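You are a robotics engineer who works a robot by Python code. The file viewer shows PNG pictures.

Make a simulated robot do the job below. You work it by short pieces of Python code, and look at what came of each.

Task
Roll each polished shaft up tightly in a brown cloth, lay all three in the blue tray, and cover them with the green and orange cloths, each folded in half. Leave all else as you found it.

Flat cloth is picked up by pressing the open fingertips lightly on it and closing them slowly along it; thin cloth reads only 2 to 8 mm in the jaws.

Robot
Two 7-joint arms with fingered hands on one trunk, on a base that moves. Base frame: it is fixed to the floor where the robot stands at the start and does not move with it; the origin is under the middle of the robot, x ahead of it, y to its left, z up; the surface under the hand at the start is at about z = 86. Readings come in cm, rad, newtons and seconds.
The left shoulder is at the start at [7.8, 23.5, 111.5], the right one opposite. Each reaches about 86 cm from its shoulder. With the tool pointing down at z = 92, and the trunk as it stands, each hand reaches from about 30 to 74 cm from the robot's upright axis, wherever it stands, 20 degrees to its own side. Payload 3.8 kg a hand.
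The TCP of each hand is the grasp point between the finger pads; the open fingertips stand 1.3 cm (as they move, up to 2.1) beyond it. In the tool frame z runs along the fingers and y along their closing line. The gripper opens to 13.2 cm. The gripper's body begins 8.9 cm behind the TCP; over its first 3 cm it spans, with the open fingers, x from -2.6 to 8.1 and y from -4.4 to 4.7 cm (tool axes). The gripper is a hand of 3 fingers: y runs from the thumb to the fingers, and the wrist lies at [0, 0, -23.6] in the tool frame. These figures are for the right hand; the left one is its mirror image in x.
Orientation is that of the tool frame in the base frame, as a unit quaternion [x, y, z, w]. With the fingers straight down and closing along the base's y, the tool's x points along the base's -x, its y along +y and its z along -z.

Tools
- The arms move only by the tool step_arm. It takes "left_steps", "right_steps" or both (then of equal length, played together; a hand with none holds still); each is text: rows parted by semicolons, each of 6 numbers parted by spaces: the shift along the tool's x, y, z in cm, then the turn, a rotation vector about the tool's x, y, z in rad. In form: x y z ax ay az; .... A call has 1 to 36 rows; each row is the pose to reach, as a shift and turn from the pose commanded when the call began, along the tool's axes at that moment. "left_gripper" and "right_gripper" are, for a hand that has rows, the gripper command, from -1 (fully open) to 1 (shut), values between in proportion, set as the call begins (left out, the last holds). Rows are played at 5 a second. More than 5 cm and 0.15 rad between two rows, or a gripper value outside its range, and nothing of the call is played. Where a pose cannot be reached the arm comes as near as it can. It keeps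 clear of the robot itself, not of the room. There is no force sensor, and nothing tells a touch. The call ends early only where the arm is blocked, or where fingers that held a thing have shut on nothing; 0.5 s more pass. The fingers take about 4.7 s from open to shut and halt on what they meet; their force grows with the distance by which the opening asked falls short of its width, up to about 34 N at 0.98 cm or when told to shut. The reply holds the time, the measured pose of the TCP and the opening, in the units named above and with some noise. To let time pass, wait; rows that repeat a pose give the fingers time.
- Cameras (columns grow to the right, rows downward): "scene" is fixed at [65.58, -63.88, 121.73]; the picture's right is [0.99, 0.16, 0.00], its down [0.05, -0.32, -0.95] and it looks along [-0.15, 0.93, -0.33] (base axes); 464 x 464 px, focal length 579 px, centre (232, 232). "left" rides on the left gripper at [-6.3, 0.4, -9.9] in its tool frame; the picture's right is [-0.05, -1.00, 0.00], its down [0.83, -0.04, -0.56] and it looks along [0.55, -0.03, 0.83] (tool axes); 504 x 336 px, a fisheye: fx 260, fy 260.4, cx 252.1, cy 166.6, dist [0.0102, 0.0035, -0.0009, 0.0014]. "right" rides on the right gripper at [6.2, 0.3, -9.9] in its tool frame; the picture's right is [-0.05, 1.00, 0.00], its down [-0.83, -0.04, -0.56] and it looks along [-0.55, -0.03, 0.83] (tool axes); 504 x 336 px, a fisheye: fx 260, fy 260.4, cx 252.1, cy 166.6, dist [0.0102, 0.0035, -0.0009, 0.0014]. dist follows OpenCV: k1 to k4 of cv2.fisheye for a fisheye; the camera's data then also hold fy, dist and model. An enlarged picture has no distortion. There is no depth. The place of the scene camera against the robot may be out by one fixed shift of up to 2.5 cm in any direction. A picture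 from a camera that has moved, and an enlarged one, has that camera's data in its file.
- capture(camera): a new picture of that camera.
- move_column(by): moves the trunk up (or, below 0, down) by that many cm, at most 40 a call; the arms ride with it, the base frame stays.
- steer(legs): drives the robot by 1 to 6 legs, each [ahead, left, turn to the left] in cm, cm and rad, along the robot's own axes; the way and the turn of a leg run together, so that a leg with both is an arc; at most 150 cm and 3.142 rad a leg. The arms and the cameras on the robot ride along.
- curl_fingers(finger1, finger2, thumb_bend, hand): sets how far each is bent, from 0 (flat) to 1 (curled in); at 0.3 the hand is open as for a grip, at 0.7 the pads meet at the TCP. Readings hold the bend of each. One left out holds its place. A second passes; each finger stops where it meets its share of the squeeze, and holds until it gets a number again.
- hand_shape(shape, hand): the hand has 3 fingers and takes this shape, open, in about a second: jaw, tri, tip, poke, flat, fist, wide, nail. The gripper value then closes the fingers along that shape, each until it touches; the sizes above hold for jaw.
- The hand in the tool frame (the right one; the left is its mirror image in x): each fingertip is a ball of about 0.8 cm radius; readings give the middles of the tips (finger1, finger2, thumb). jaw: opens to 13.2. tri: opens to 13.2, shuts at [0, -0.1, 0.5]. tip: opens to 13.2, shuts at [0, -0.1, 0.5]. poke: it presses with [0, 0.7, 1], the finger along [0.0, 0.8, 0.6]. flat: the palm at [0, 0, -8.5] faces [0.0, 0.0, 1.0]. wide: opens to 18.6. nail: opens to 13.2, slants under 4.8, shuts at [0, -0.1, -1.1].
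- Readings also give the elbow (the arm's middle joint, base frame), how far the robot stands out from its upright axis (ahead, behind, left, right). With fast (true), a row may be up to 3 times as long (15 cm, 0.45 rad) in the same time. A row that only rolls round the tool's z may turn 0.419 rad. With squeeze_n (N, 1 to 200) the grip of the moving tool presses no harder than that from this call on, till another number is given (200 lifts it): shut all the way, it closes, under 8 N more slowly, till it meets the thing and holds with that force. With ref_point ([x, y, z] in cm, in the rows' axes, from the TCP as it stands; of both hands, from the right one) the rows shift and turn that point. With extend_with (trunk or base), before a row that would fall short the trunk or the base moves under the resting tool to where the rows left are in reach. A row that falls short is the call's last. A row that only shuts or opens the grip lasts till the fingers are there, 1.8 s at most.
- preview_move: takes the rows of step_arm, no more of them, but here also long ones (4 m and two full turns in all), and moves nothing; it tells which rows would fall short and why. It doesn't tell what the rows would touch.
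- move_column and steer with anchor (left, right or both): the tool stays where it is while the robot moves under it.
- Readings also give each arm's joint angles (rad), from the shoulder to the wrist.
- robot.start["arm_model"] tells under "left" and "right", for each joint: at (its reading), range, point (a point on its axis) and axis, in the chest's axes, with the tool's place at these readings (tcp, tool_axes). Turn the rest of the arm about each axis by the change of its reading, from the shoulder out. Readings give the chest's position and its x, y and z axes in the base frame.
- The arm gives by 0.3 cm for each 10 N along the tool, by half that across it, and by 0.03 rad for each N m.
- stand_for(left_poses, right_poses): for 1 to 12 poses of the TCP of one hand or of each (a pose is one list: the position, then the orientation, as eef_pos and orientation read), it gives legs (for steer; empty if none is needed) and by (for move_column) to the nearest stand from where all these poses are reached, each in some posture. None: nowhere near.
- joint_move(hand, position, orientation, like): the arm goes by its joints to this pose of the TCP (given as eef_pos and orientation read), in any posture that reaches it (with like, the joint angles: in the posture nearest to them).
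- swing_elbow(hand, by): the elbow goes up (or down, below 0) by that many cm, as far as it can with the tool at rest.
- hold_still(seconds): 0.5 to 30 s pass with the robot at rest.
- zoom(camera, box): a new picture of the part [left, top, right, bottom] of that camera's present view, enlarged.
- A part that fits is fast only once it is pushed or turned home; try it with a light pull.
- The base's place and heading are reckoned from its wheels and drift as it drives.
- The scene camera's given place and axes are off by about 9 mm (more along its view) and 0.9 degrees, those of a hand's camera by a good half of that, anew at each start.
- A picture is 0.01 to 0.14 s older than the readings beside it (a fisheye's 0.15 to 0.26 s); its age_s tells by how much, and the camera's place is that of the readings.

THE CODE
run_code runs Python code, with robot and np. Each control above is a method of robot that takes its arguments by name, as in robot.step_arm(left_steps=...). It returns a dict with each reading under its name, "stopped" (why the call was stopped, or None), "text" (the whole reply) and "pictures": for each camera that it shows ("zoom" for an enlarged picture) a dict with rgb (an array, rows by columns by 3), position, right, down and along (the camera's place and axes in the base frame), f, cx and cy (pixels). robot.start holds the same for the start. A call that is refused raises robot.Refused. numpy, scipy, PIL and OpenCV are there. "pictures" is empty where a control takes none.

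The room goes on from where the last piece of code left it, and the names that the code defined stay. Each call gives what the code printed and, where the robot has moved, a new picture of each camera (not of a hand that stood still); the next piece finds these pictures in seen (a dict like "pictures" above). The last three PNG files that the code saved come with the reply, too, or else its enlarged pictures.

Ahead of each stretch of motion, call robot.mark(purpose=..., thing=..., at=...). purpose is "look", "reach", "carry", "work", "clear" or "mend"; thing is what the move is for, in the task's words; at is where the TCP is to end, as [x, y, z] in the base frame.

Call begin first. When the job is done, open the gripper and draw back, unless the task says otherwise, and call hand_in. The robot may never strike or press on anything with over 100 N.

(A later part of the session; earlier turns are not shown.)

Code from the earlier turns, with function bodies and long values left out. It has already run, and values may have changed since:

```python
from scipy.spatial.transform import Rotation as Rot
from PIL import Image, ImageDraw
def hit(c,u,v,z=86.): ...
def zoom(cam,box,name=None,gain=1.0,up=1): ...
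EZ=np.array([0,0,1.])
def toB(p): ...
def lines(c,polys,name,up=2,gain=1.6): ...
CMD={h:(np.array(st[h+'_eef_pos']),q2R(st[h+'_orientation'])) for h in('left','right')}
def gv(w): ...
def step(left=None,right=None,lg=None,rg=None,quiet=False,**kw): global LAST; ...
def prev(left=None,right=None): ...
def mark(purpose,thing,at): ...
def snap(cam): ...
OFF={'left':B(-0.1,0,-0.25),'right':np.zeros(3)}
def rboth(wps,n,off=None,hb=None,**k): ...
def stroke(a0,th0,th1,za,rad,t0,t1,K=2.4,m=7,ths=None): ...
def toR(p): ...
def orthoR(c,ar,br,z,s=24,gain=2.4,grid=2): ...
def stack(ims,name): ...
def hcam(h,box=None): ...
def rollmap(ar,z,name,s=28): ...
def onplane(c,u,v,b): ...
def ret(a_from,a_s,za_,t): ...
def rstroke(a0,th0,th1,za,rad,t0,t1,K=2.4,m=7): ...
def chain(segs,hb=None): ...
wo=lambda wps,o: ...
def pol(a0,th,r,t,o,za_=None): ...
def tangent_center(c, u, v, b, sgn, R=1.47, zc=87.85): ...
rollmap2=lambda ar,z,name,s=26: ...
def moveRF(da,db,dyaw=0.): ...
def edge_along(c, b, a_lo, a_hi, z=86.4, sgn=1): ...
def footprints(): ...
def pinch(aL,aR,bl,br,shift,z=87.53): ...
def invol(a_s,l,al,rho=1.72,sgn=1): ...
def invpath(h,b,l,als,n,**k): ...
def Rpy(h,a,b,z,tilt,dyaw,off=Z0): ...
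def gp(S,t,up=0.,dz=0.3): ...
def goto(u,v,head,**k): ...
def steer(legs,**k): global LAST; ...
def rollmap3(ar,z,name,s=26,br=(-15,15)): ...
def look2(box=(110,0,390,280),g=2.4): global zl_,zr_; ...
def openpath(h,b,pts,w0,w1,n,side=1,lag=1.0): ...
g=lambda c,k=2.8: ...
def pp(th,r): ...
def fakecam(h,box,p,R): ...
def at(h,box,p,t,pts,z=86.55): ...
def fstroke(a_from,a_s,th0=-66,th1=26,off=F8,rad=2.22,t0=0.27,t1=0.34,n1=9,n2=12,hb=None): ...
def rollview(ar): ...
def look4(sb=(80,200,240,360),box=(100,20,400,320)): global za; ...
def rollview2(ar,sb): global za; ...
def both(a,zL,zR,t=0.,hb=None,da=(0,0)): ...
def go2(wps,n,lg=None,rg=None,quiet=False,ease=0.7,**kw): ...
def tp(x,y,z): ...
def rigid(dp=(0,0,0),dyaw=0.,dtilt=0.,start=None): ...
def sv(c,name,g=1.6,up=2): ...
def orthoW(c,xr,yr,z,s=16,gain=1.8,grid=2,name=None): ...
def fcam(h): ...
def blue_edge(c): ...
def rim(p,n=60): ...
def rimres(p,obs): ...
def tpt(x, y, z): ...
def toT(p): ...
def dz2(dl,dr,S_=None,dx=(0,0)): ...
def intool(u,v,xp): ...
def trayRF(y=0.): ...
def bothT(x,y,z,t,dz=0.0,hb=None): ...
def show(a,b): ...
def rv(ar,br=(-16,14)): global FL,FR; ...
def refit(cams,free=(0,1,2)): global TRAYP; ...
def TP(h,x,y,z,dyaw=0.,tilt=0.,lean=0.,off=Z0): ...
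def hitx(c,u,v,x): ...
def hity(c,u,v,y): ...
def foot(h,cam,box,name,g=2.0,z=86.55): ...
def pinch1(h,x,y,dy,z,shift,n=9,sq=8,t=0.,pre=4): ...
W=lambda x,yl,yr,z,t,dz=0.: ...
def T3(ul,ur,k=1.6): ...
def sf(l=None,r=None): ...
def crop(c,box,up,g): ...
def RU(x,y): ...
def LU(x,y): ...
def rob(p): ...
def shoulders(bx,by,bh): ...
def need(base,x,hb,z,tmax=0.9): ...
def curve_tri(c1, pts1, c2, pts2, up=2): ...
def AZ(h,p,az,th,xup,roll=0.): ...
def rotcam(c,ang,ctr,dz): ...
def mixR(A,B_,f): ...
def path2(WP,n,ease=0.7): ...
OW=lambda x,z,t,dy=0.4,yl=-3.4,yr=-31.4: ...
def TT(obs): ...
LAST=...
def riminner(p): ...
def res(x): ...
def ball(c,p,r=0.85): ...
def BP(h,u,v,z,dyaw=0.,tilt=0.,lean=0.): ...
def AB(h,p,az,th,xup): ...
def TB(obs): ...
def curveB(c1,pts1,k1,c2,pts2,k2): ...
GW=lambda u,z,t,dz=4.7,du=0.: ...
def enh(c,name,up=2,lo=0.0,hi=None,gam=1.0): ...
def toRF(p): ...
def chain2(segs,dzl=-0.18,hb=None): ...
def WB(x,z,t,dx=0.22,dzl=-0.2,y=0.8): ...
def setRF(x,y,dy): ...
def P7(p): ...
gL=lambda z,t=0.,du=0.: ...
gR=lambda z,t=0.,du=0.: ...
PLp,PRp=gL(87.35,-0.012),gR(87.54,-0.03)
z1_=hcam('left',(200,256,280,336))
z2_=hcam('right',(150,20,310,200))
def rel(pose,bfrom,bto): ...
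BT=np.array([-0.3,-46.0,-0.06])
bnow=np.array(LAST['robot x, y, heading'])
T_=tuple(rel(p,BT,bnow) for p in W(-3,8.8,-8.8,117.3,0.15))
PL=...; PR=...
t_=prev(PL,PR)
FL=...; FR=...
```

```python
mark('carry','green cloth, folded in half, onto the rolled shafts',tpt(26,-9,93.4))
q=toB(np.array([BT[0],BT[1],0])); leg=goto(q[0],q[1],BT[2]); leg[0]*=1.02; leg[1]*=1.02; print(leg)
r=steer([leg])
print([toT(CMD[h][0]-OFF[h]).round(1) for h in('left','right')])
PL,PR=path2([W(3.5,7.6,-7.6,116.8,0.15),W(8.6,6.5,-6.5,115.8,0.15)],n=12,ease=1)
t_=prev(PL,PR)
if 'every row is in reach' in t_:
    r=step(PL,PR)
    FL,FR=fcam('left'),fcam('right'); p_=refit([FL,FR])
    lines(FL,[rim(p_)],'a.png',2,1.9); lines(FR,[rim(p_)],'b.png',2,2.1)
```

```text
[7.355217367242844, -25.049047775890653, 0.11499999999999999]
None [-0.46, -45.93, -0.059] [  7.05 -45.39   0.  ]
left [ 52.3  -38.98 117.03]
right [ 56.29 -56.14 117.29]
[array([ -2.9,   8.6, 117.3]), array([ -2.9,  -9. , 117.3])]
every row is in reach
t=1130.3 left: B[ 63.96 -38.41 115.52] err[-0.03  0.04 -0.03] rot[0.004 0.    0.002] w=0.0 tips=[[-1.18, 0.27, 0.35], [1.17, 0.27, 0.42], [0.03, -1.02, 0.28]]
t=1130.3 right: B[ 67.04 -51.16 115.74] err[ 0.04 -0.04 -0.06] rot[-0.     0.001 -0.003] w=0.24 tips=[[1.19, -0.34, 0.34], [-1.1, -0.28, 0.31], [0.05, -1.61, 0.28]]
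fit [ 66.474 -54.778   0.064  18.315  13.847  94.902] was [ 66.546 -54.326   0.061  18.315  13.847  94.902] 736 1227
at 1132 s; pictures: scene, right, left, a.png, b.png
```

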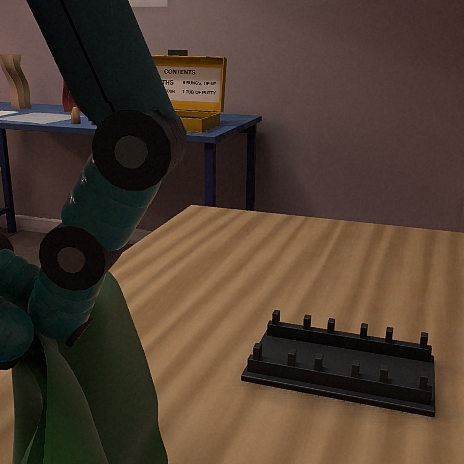

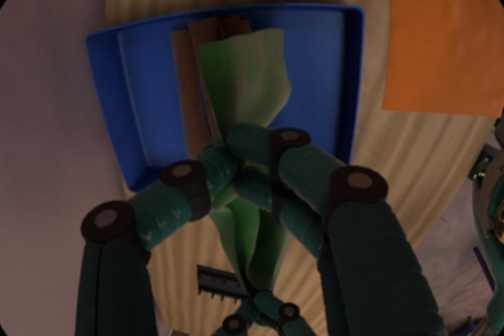

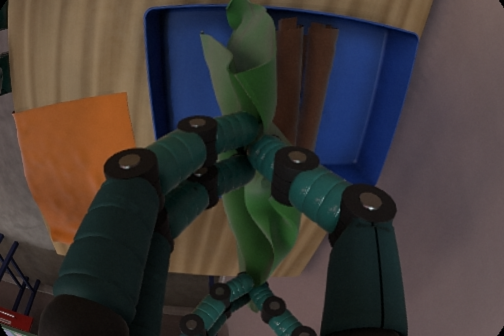

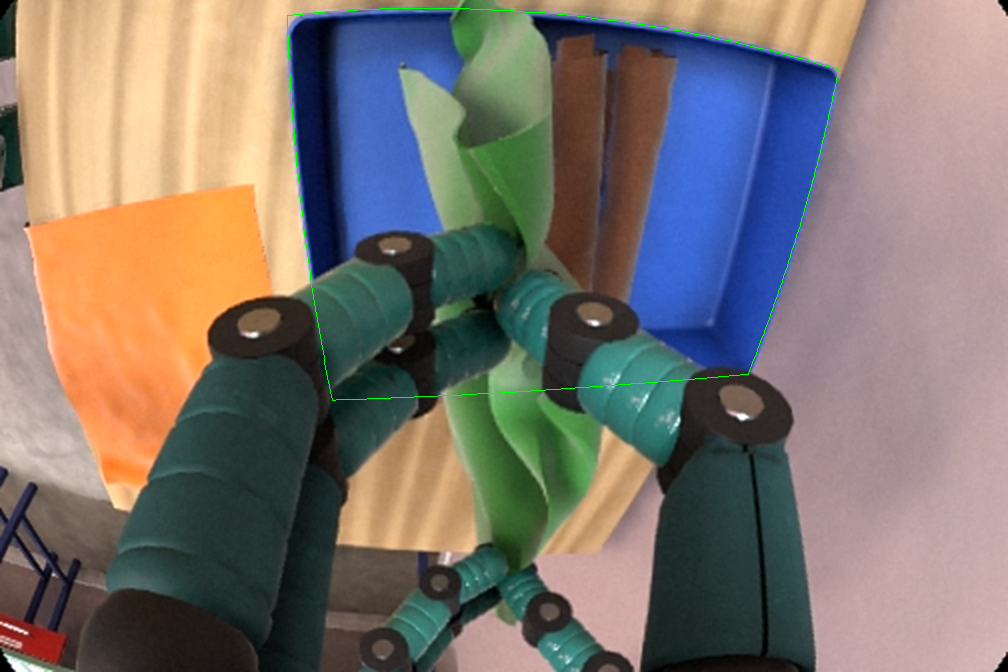

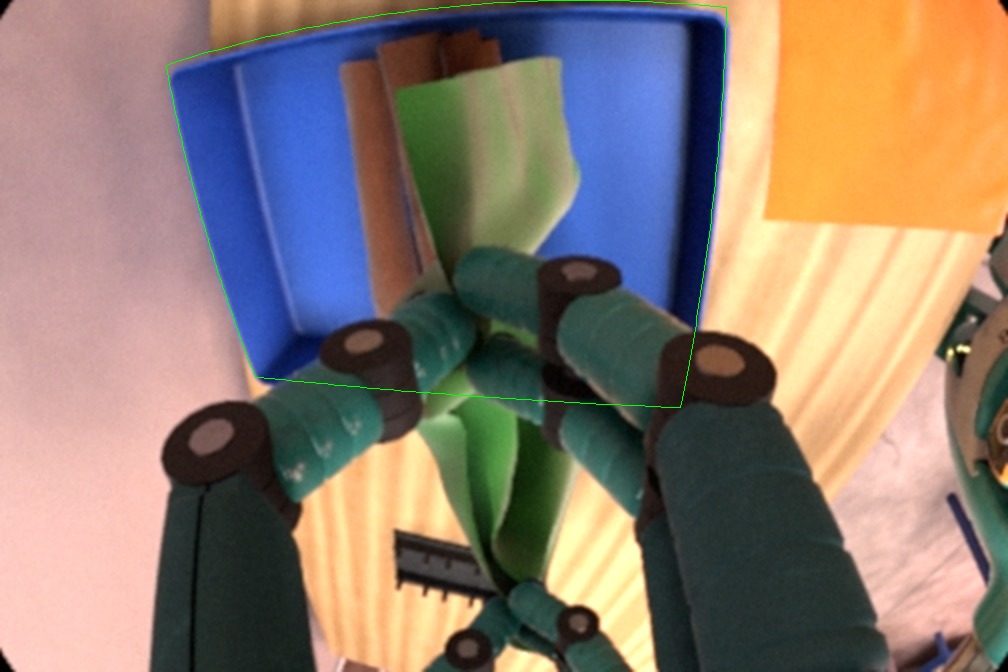

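```python
TRAYP=p_.copy(); trayRF(0)
print([toT(CMD[h][0]-OFF[h]).round(2) for h in('left','right')],toT(FL['position']).round(1),toT(FR['position']).round(1))
for z in (96,98,100):
    print(z,'L',[toT(hit(FL,u/2,v/2,z)).round(1).tolist() for u,v in((470,0),(403,66),(530,18))],' R',[toT(hit(FR,u/2,v/2,z)).round(1).tolist() for u,v in((560,58),(500,63),(397,90))])
zl_=hcam('left',(170,0,310,110)); sv(zl_,'a.png',2.0,1.8); zr_=hcam('right',(170,0,320,130)); sv(zr_,'b.png',2.2,1.8)
```

```text
[array([  8.72,   6.98, 115.8 ]), array([  8.68,  -6.02, 115.8 ])] [  7.1  13.3 125.8] [  6.8 -12.3 125. ]
96 L [[9.7, 14.3, 96.0], [6.1, 10.6, 96.0], [13.0, 13.5, 96.0]]  R [[8.6, -10.6, 96.0], [11.8, -10.4, 96.0], [17.9, -9.3, 96.0]]
98 L [[9.5, 14.2, 98.0], [6.2, 10.8, 98.0], [12.6, 13.4, 98.0]]  R [[8.5, -10.7, 98.0], [11.5, -10.5, 98.0], [17.1, -9.5, 98.0]]
100 L [[9.3, 14.2, 100.0], [6.3, 10.9, 100.0], [12.2, 13.4, 100.0]]  R [[8.3, -10.8, 100.0], [11.1, -10.7, 100.0], [16.4, -9.7, 100.0]]
at 1132 s; pictures: a.png, b.png
```

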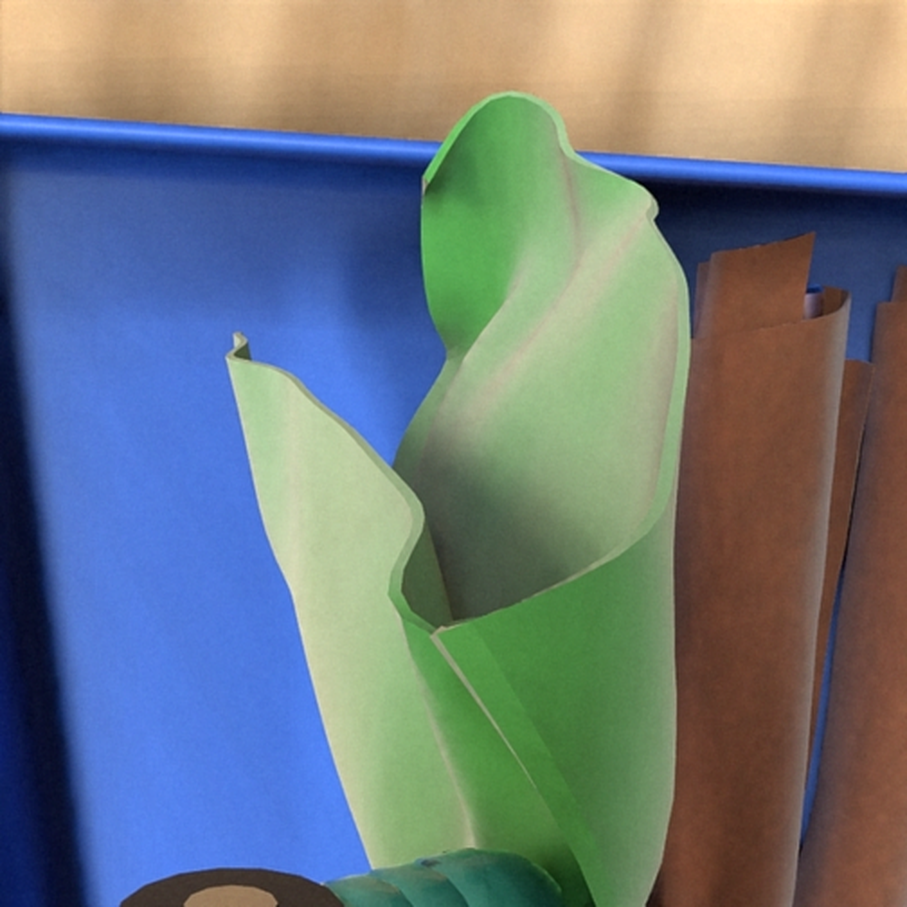

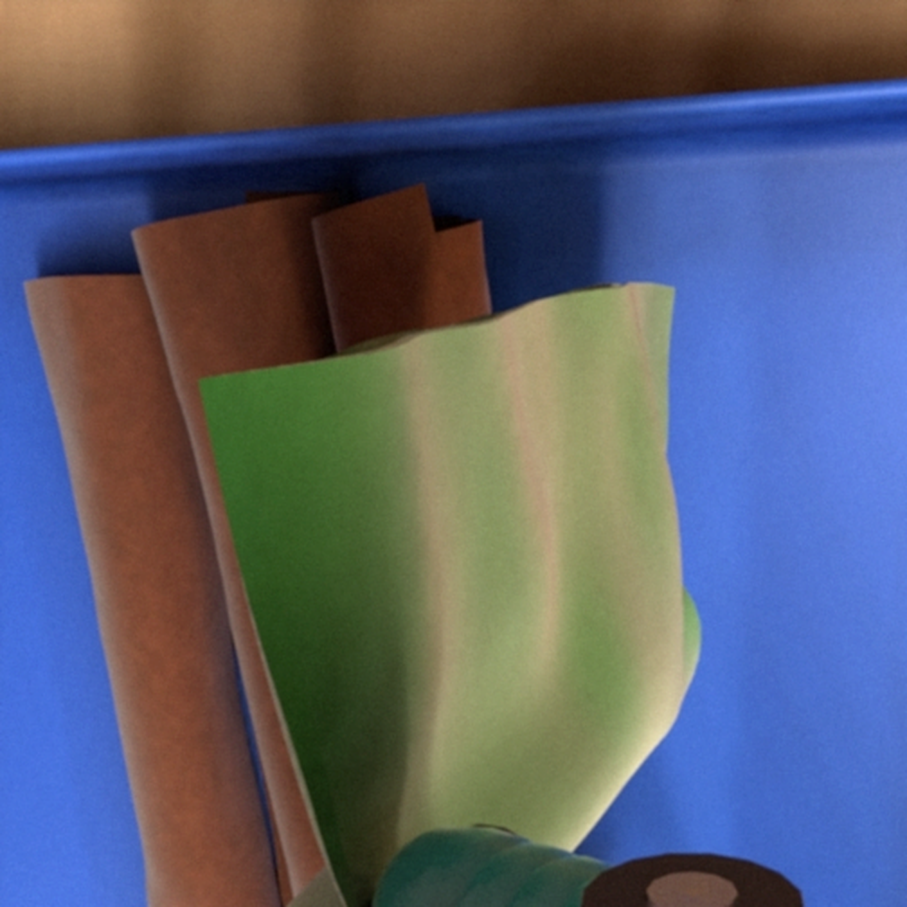

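```python
PL,PR=path2([W(8.7,5.1,-7.8,115.6,0.15)],n=5,ease=1)
r=step(PL,PR,quiet=True)
FL,FR=fcam('left'),fcam('right')
lines(FL,[rim(TRAYP)],'a.png',2,1.9); lines(FR,[rim(TRAYP)],'b.png',2,2.1)
```

```text
at 1134 s; pictures: scene, right, left, a.png, b.png
```

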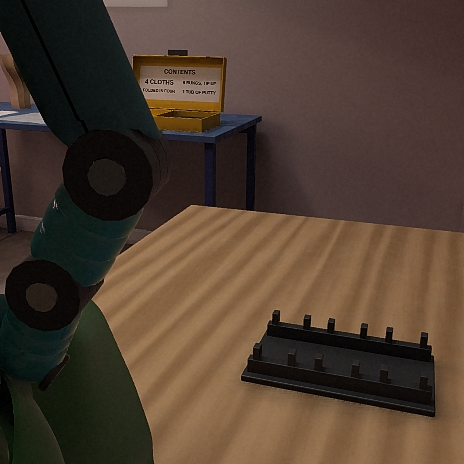

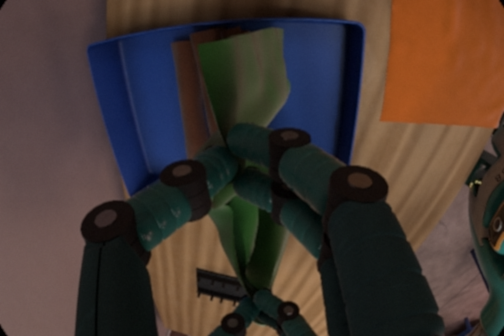

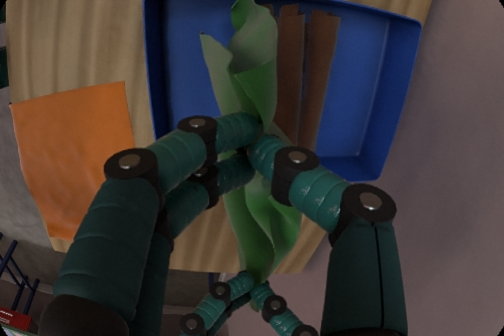

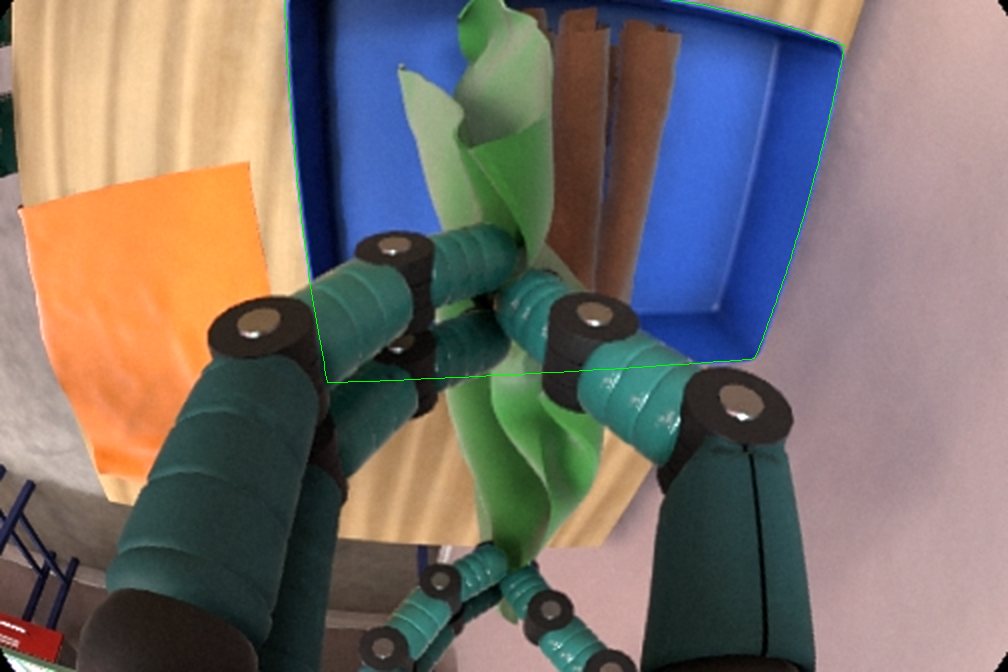

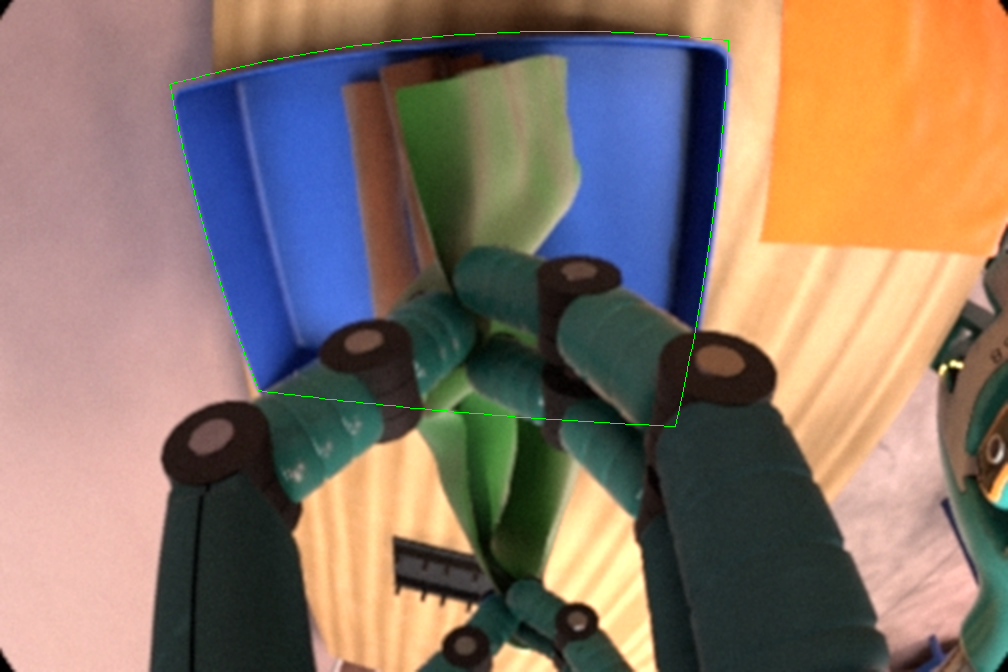

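```python
zl_=hcam('left',(170,0,310,110)); sv(zl_,'a.png',2.0,1.6); zr_=hcam('right',(190,0,320,100)); sv(zr_,'b.png',2.2,1.6)
```

```text
at 1134 s; pictures: a.png, b.png
```

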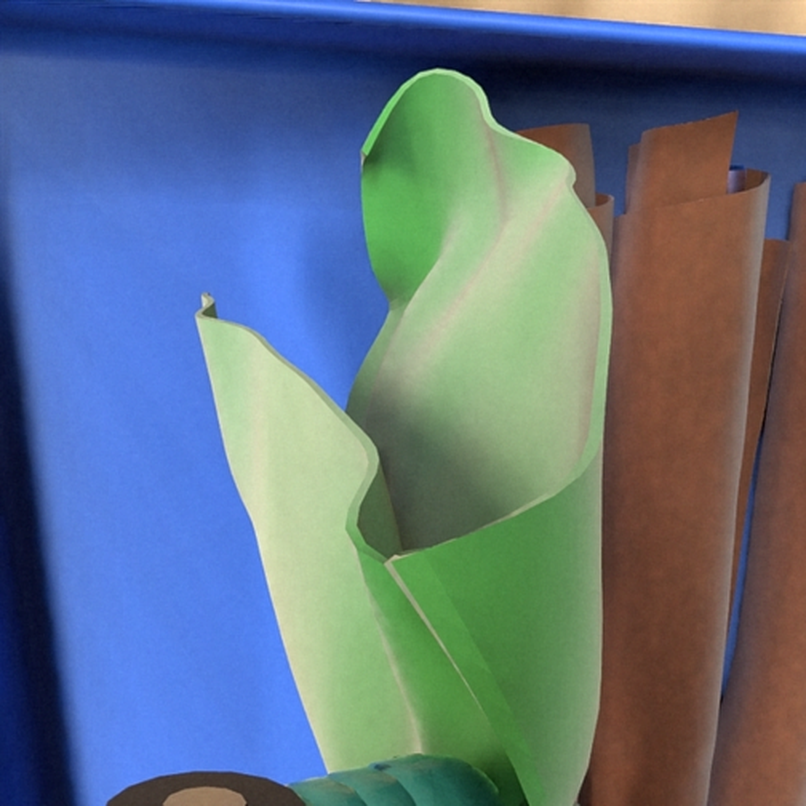

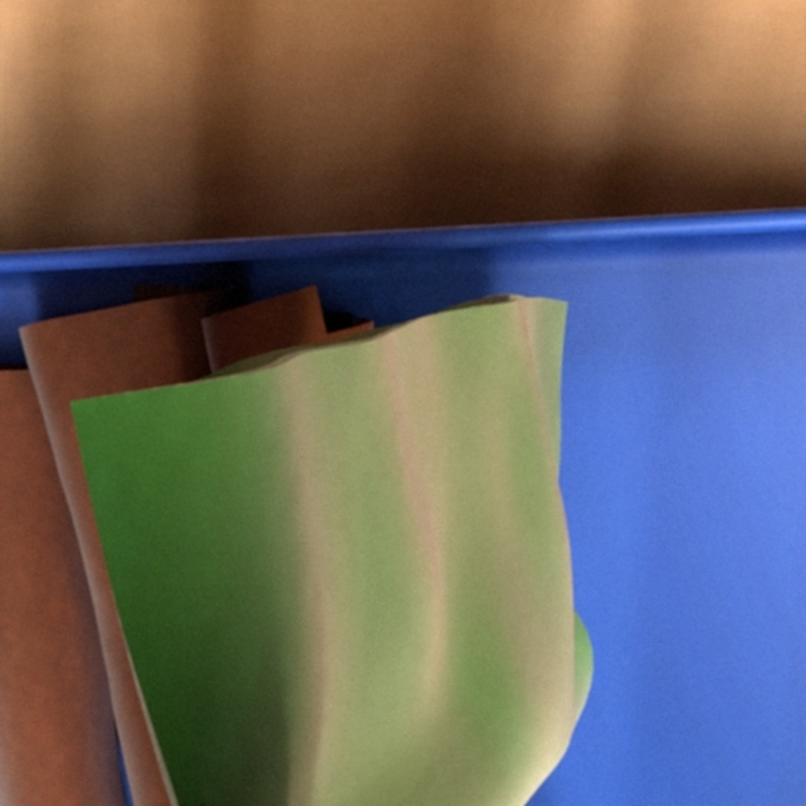

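```python
PL,PR=path2([W(8.6,5.1,-7.8,114.2,0.15),W(8.5,5.2,-7.8,112.2,0.15),W(8.2,7.6,-8.4,110.2,0.15),W(8.1,8.3,-8.6,108.6,0.15)],n=13,ease=0.8)
r=step(PL,PR,quiet=True)
FL,FR=fcam('left'),fcam('right')
zl_=hcam('left',(140,0,360,220)); sv(zl_,'a.png',2.0,1.8); zr_=hcam('right',(150,0,370,220)); sv(zr_,'b.png',2.2,1.8)
```

```text
at 1137 s; pictures: scene, right, left, a.png, b.png
```

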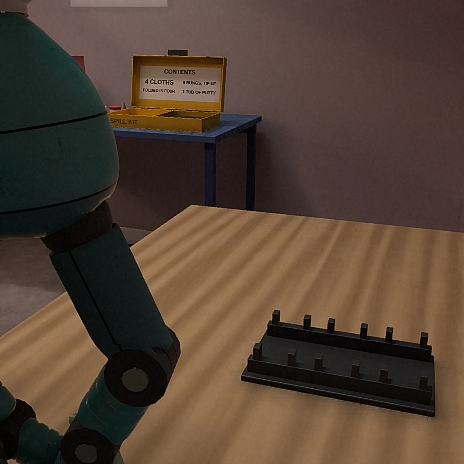

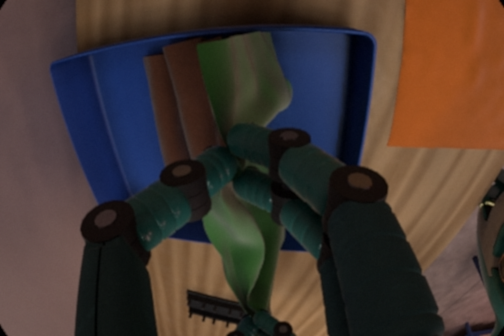

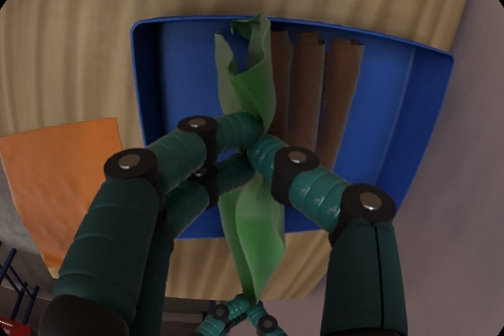

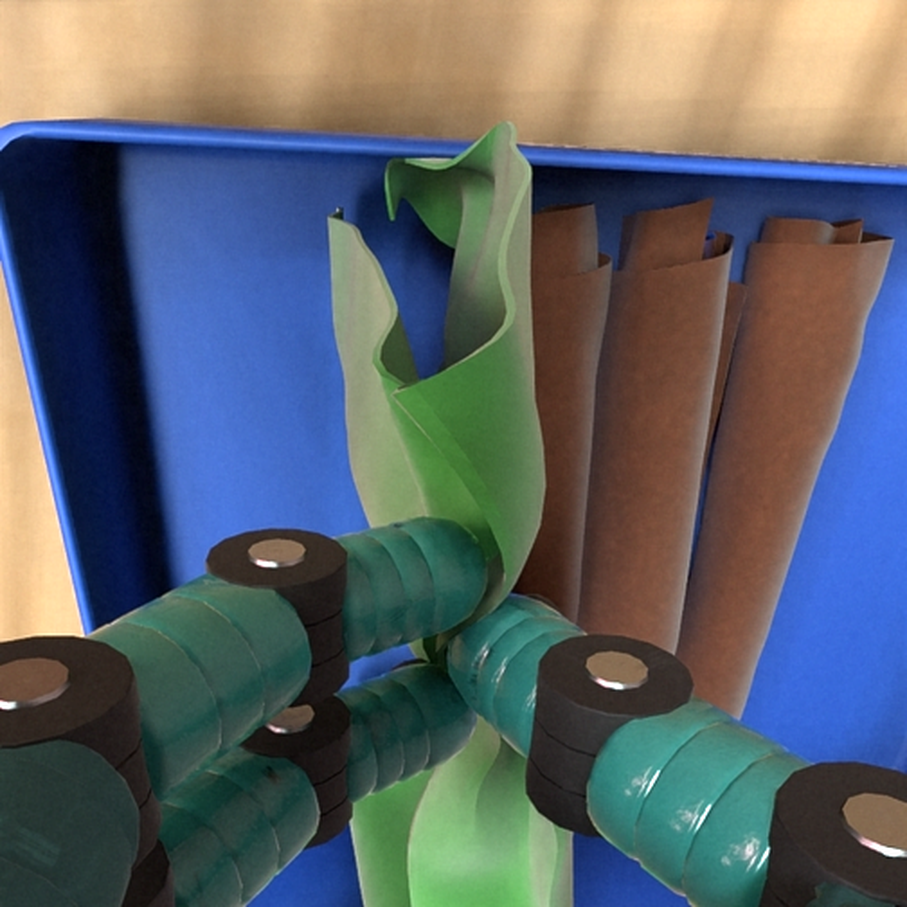

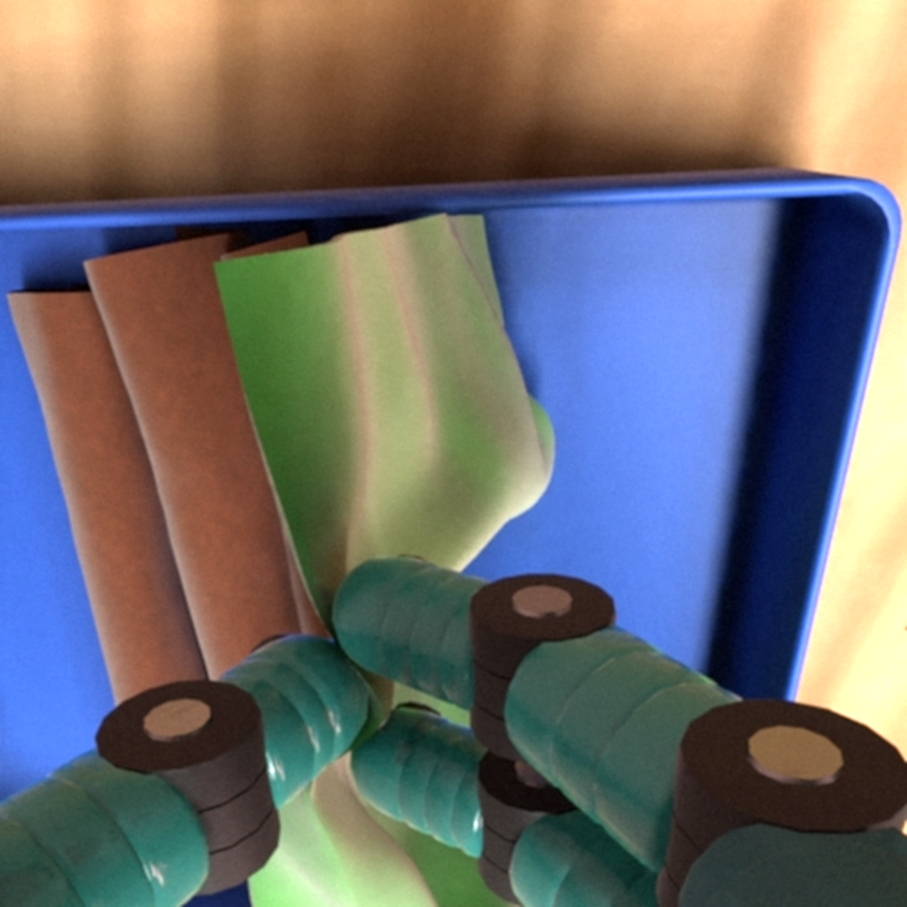

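```python
PL,PR=path2([W(8.2,7.0,-8.7,108.4,0.15),W(8.5,6.9,-8.7,106.4,0.15),W(11.0,7.0,-8.7,105.3,0.18),W(13.3,7.1,-8.8,104.3,0.21)],n=13,ease=0.7)
r=step(PL,PR,quiet=True)
FL,FR=fcam('left'),fcam('right')
zl_=hcam('left',(100,0,340,240)); sv(zl_,'a.png',2.0,1.8); zr_=hcam('right',(170,0,410,240)); sv(zr_,'b.png',2.2,1.8)
```

```text
at 1141 s; pictures: scene, right, left, a.png, b.png
```

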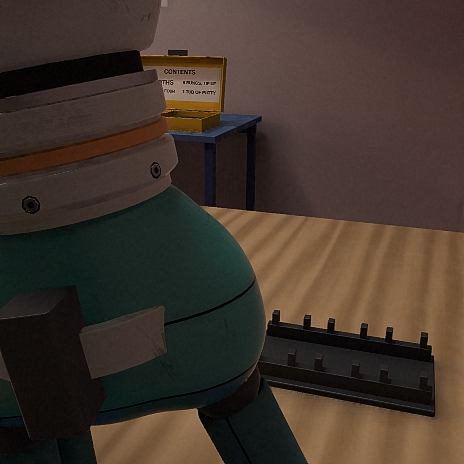

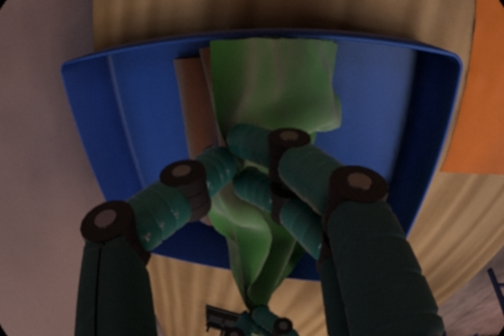

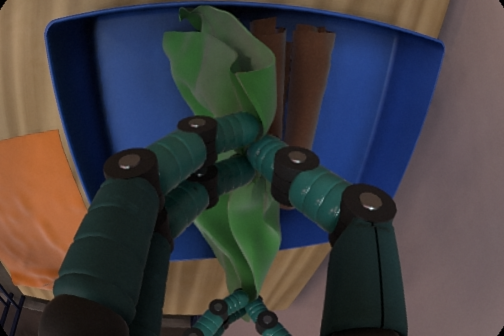

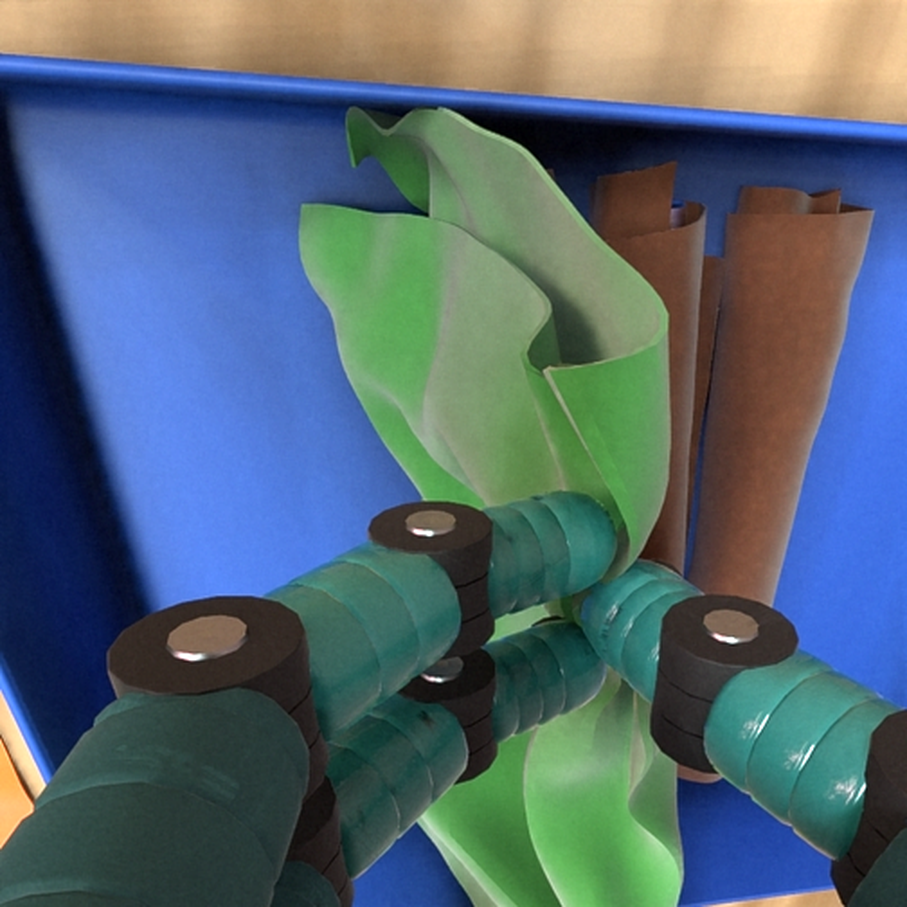

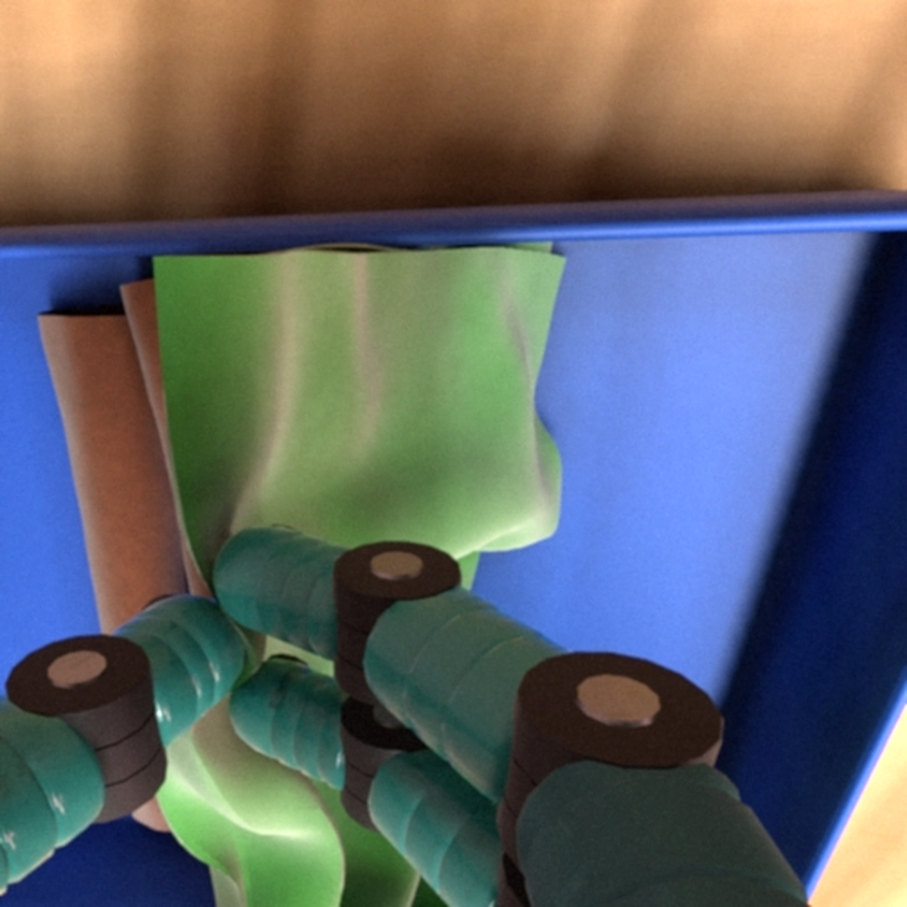

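```python
print('L top corner',toT(hit(zl_,302/1.8,206/1.8,87.3)).round(1),'L under',toT(hit(zl_,350/1.8,108/1.8,88)).round(1),' R corners',toT(hit(zr_,565/1.8,258/1.8,87.3)).round(1),toT(hit(zr_,552/1.8,243/1.8,87.3)).round(1),'R wave',toT(hit(zr_,560/1.8,480/1.8,87.5)).round(1))
PL,PR=path2([W(16.2,7.5,-8.9,102.0,0.26),W(19.4,8.3,-9.1,99.0,0.31),W(23.0,8.9,-9.2,95.6,0.37),W(25.6,9.1,-9.2,93.3,0.42)],n=17,ease=0.7)
t_=prev(PL,PR)
if 'every row is in reach' in t_:
    r=step(PL,PR)
    FL,FR=fcam('left'),fcam('right'); sv(FL,'a.png',2.2); sv(FR,'b.png',2.4)
```

```text
L top corner [ 8.1 11.  87.3] L under [ 9.8 13.5 88. ]  R corners [  8.5 -12.3  87.3] [  8.9 -12.7  87.3] R wave [ 7.7 -5.6 87.5]
every row is in reach
t=1144.4 left: B[ 79.91 -32.6   93.04] err[-0.05 -0.04 -0.01] rot[-0.     0.005 -0.002] w=0.0 tips=[[-1.18, 0.27, 0.35], [1.17, 0.27, 0.42], [0.03, -1.02, 0.28]]
t=1144.4 right: B[ 84.26 -50.39  93.26] err[ 0.07 -0.01 -0.04] rot[ 0.001  0.004 -0.001] w=0.24 tips=[[1.19, -0.34, 0.34], [-1.1, -0.28, 0.31], [0.05, -1.61, 0.28]]
at 1145 s; pictures: scene, right, left, a.png, b.png
```

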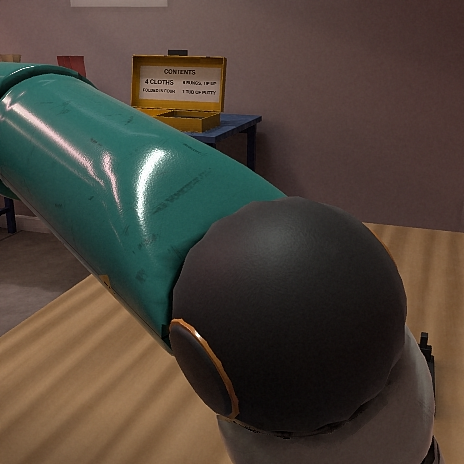

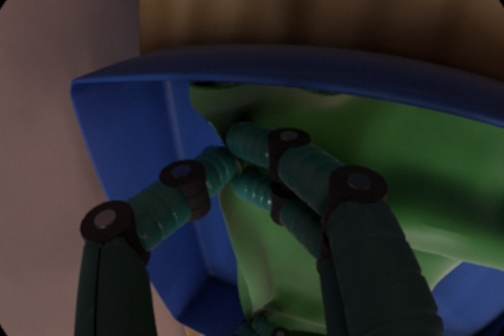

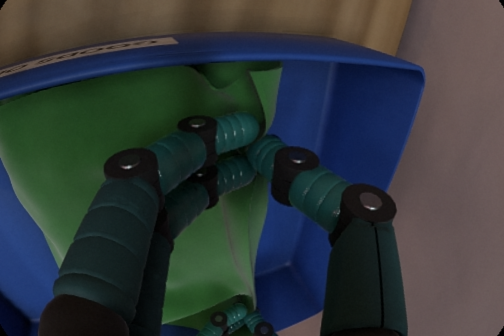

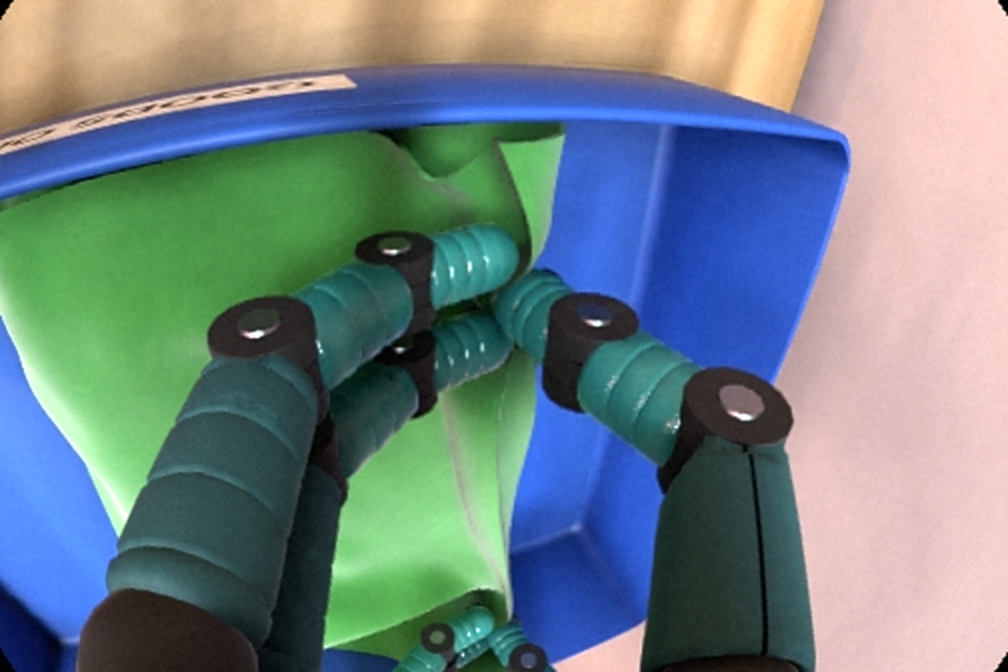

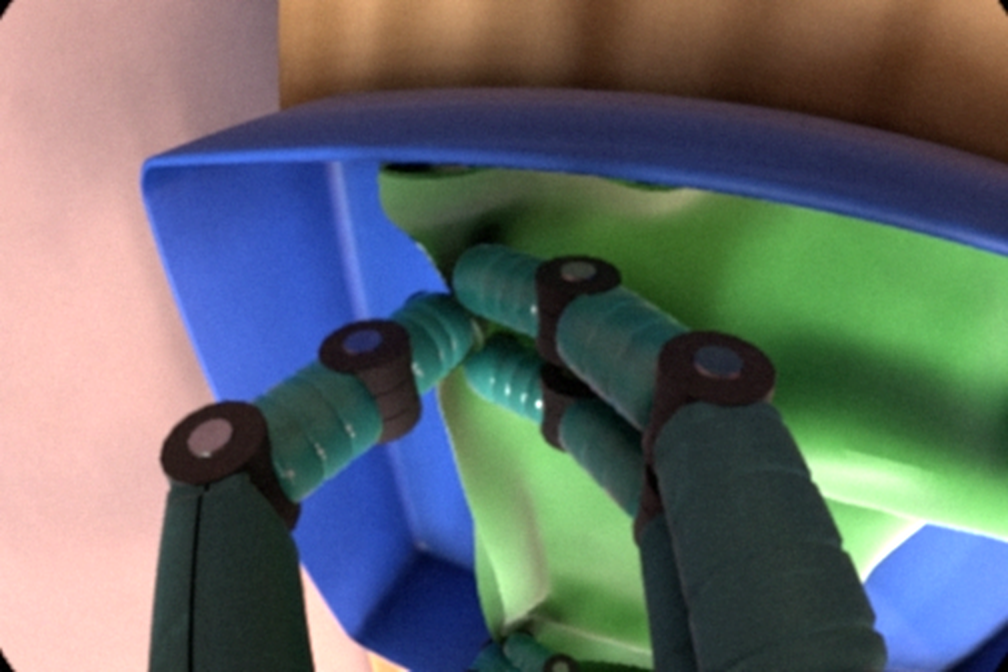

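```python
mark('clear','green cloth',tpt(12,-8,112))
go2([W(26.1,9.1,-9.2,94.2,0.42)],n=6,lg=gv(3.6),rg=gv(3.6),ease=0.3,quiet=True)
PL,PR=path2([W(25.9,9.0,-9.1,98,0.41),W(21,7.6,-8.0,105,0.3),W(12,6.5,-7.0,109,0.15)],n=13,ease=0.7)
r=step(PL,PR)
FL,FR=fcam('left'),fcam('right')
ZL=hcam('left',(150,0,390,240)); ZR=hcam('right',(120,0,360,240)); sv(ZL,'a.png',2.0,2); sv(ZR,'b.png',2.3,2)
trayRF(0); I1=orthoR(FL,(2,34),(-16,16),89.5,s=18); I2=orthoR(FR,(2,34),(-16,16),89.5,s=18)
I=Image.new('RGB',(I1.width*2+10,I1.height)); I.paste(I1,(0,0)); I.paste(I2,(I1.width+10,0)); I.save('c.png')
```

```text
t=1149.2 left: B[ 67.24 -38.2  108.73] err[-0.05 -0.03 -0.02] rot[ 0.001 -0.003  0.   ] w=3.51 tips=[[-1.21, 2.62, 0.47], [1.21, 2.55, 0.59], [0.06, -2.78, 0.44]]
t=1149.2 right: B[ 70.47 -51.4  108.97] err[ 0.03 -0.08 -0.03] rot[-0.002 -0.006 -0.   ] w=3.61 tips=[[1.15, 2.6, 0.46], [-1.16, 2.65, 0.51], [-0.03, -2.72, 0.45]]
at 1149 s; pictures: scene, right, left, a.png, b.png, c.png
```

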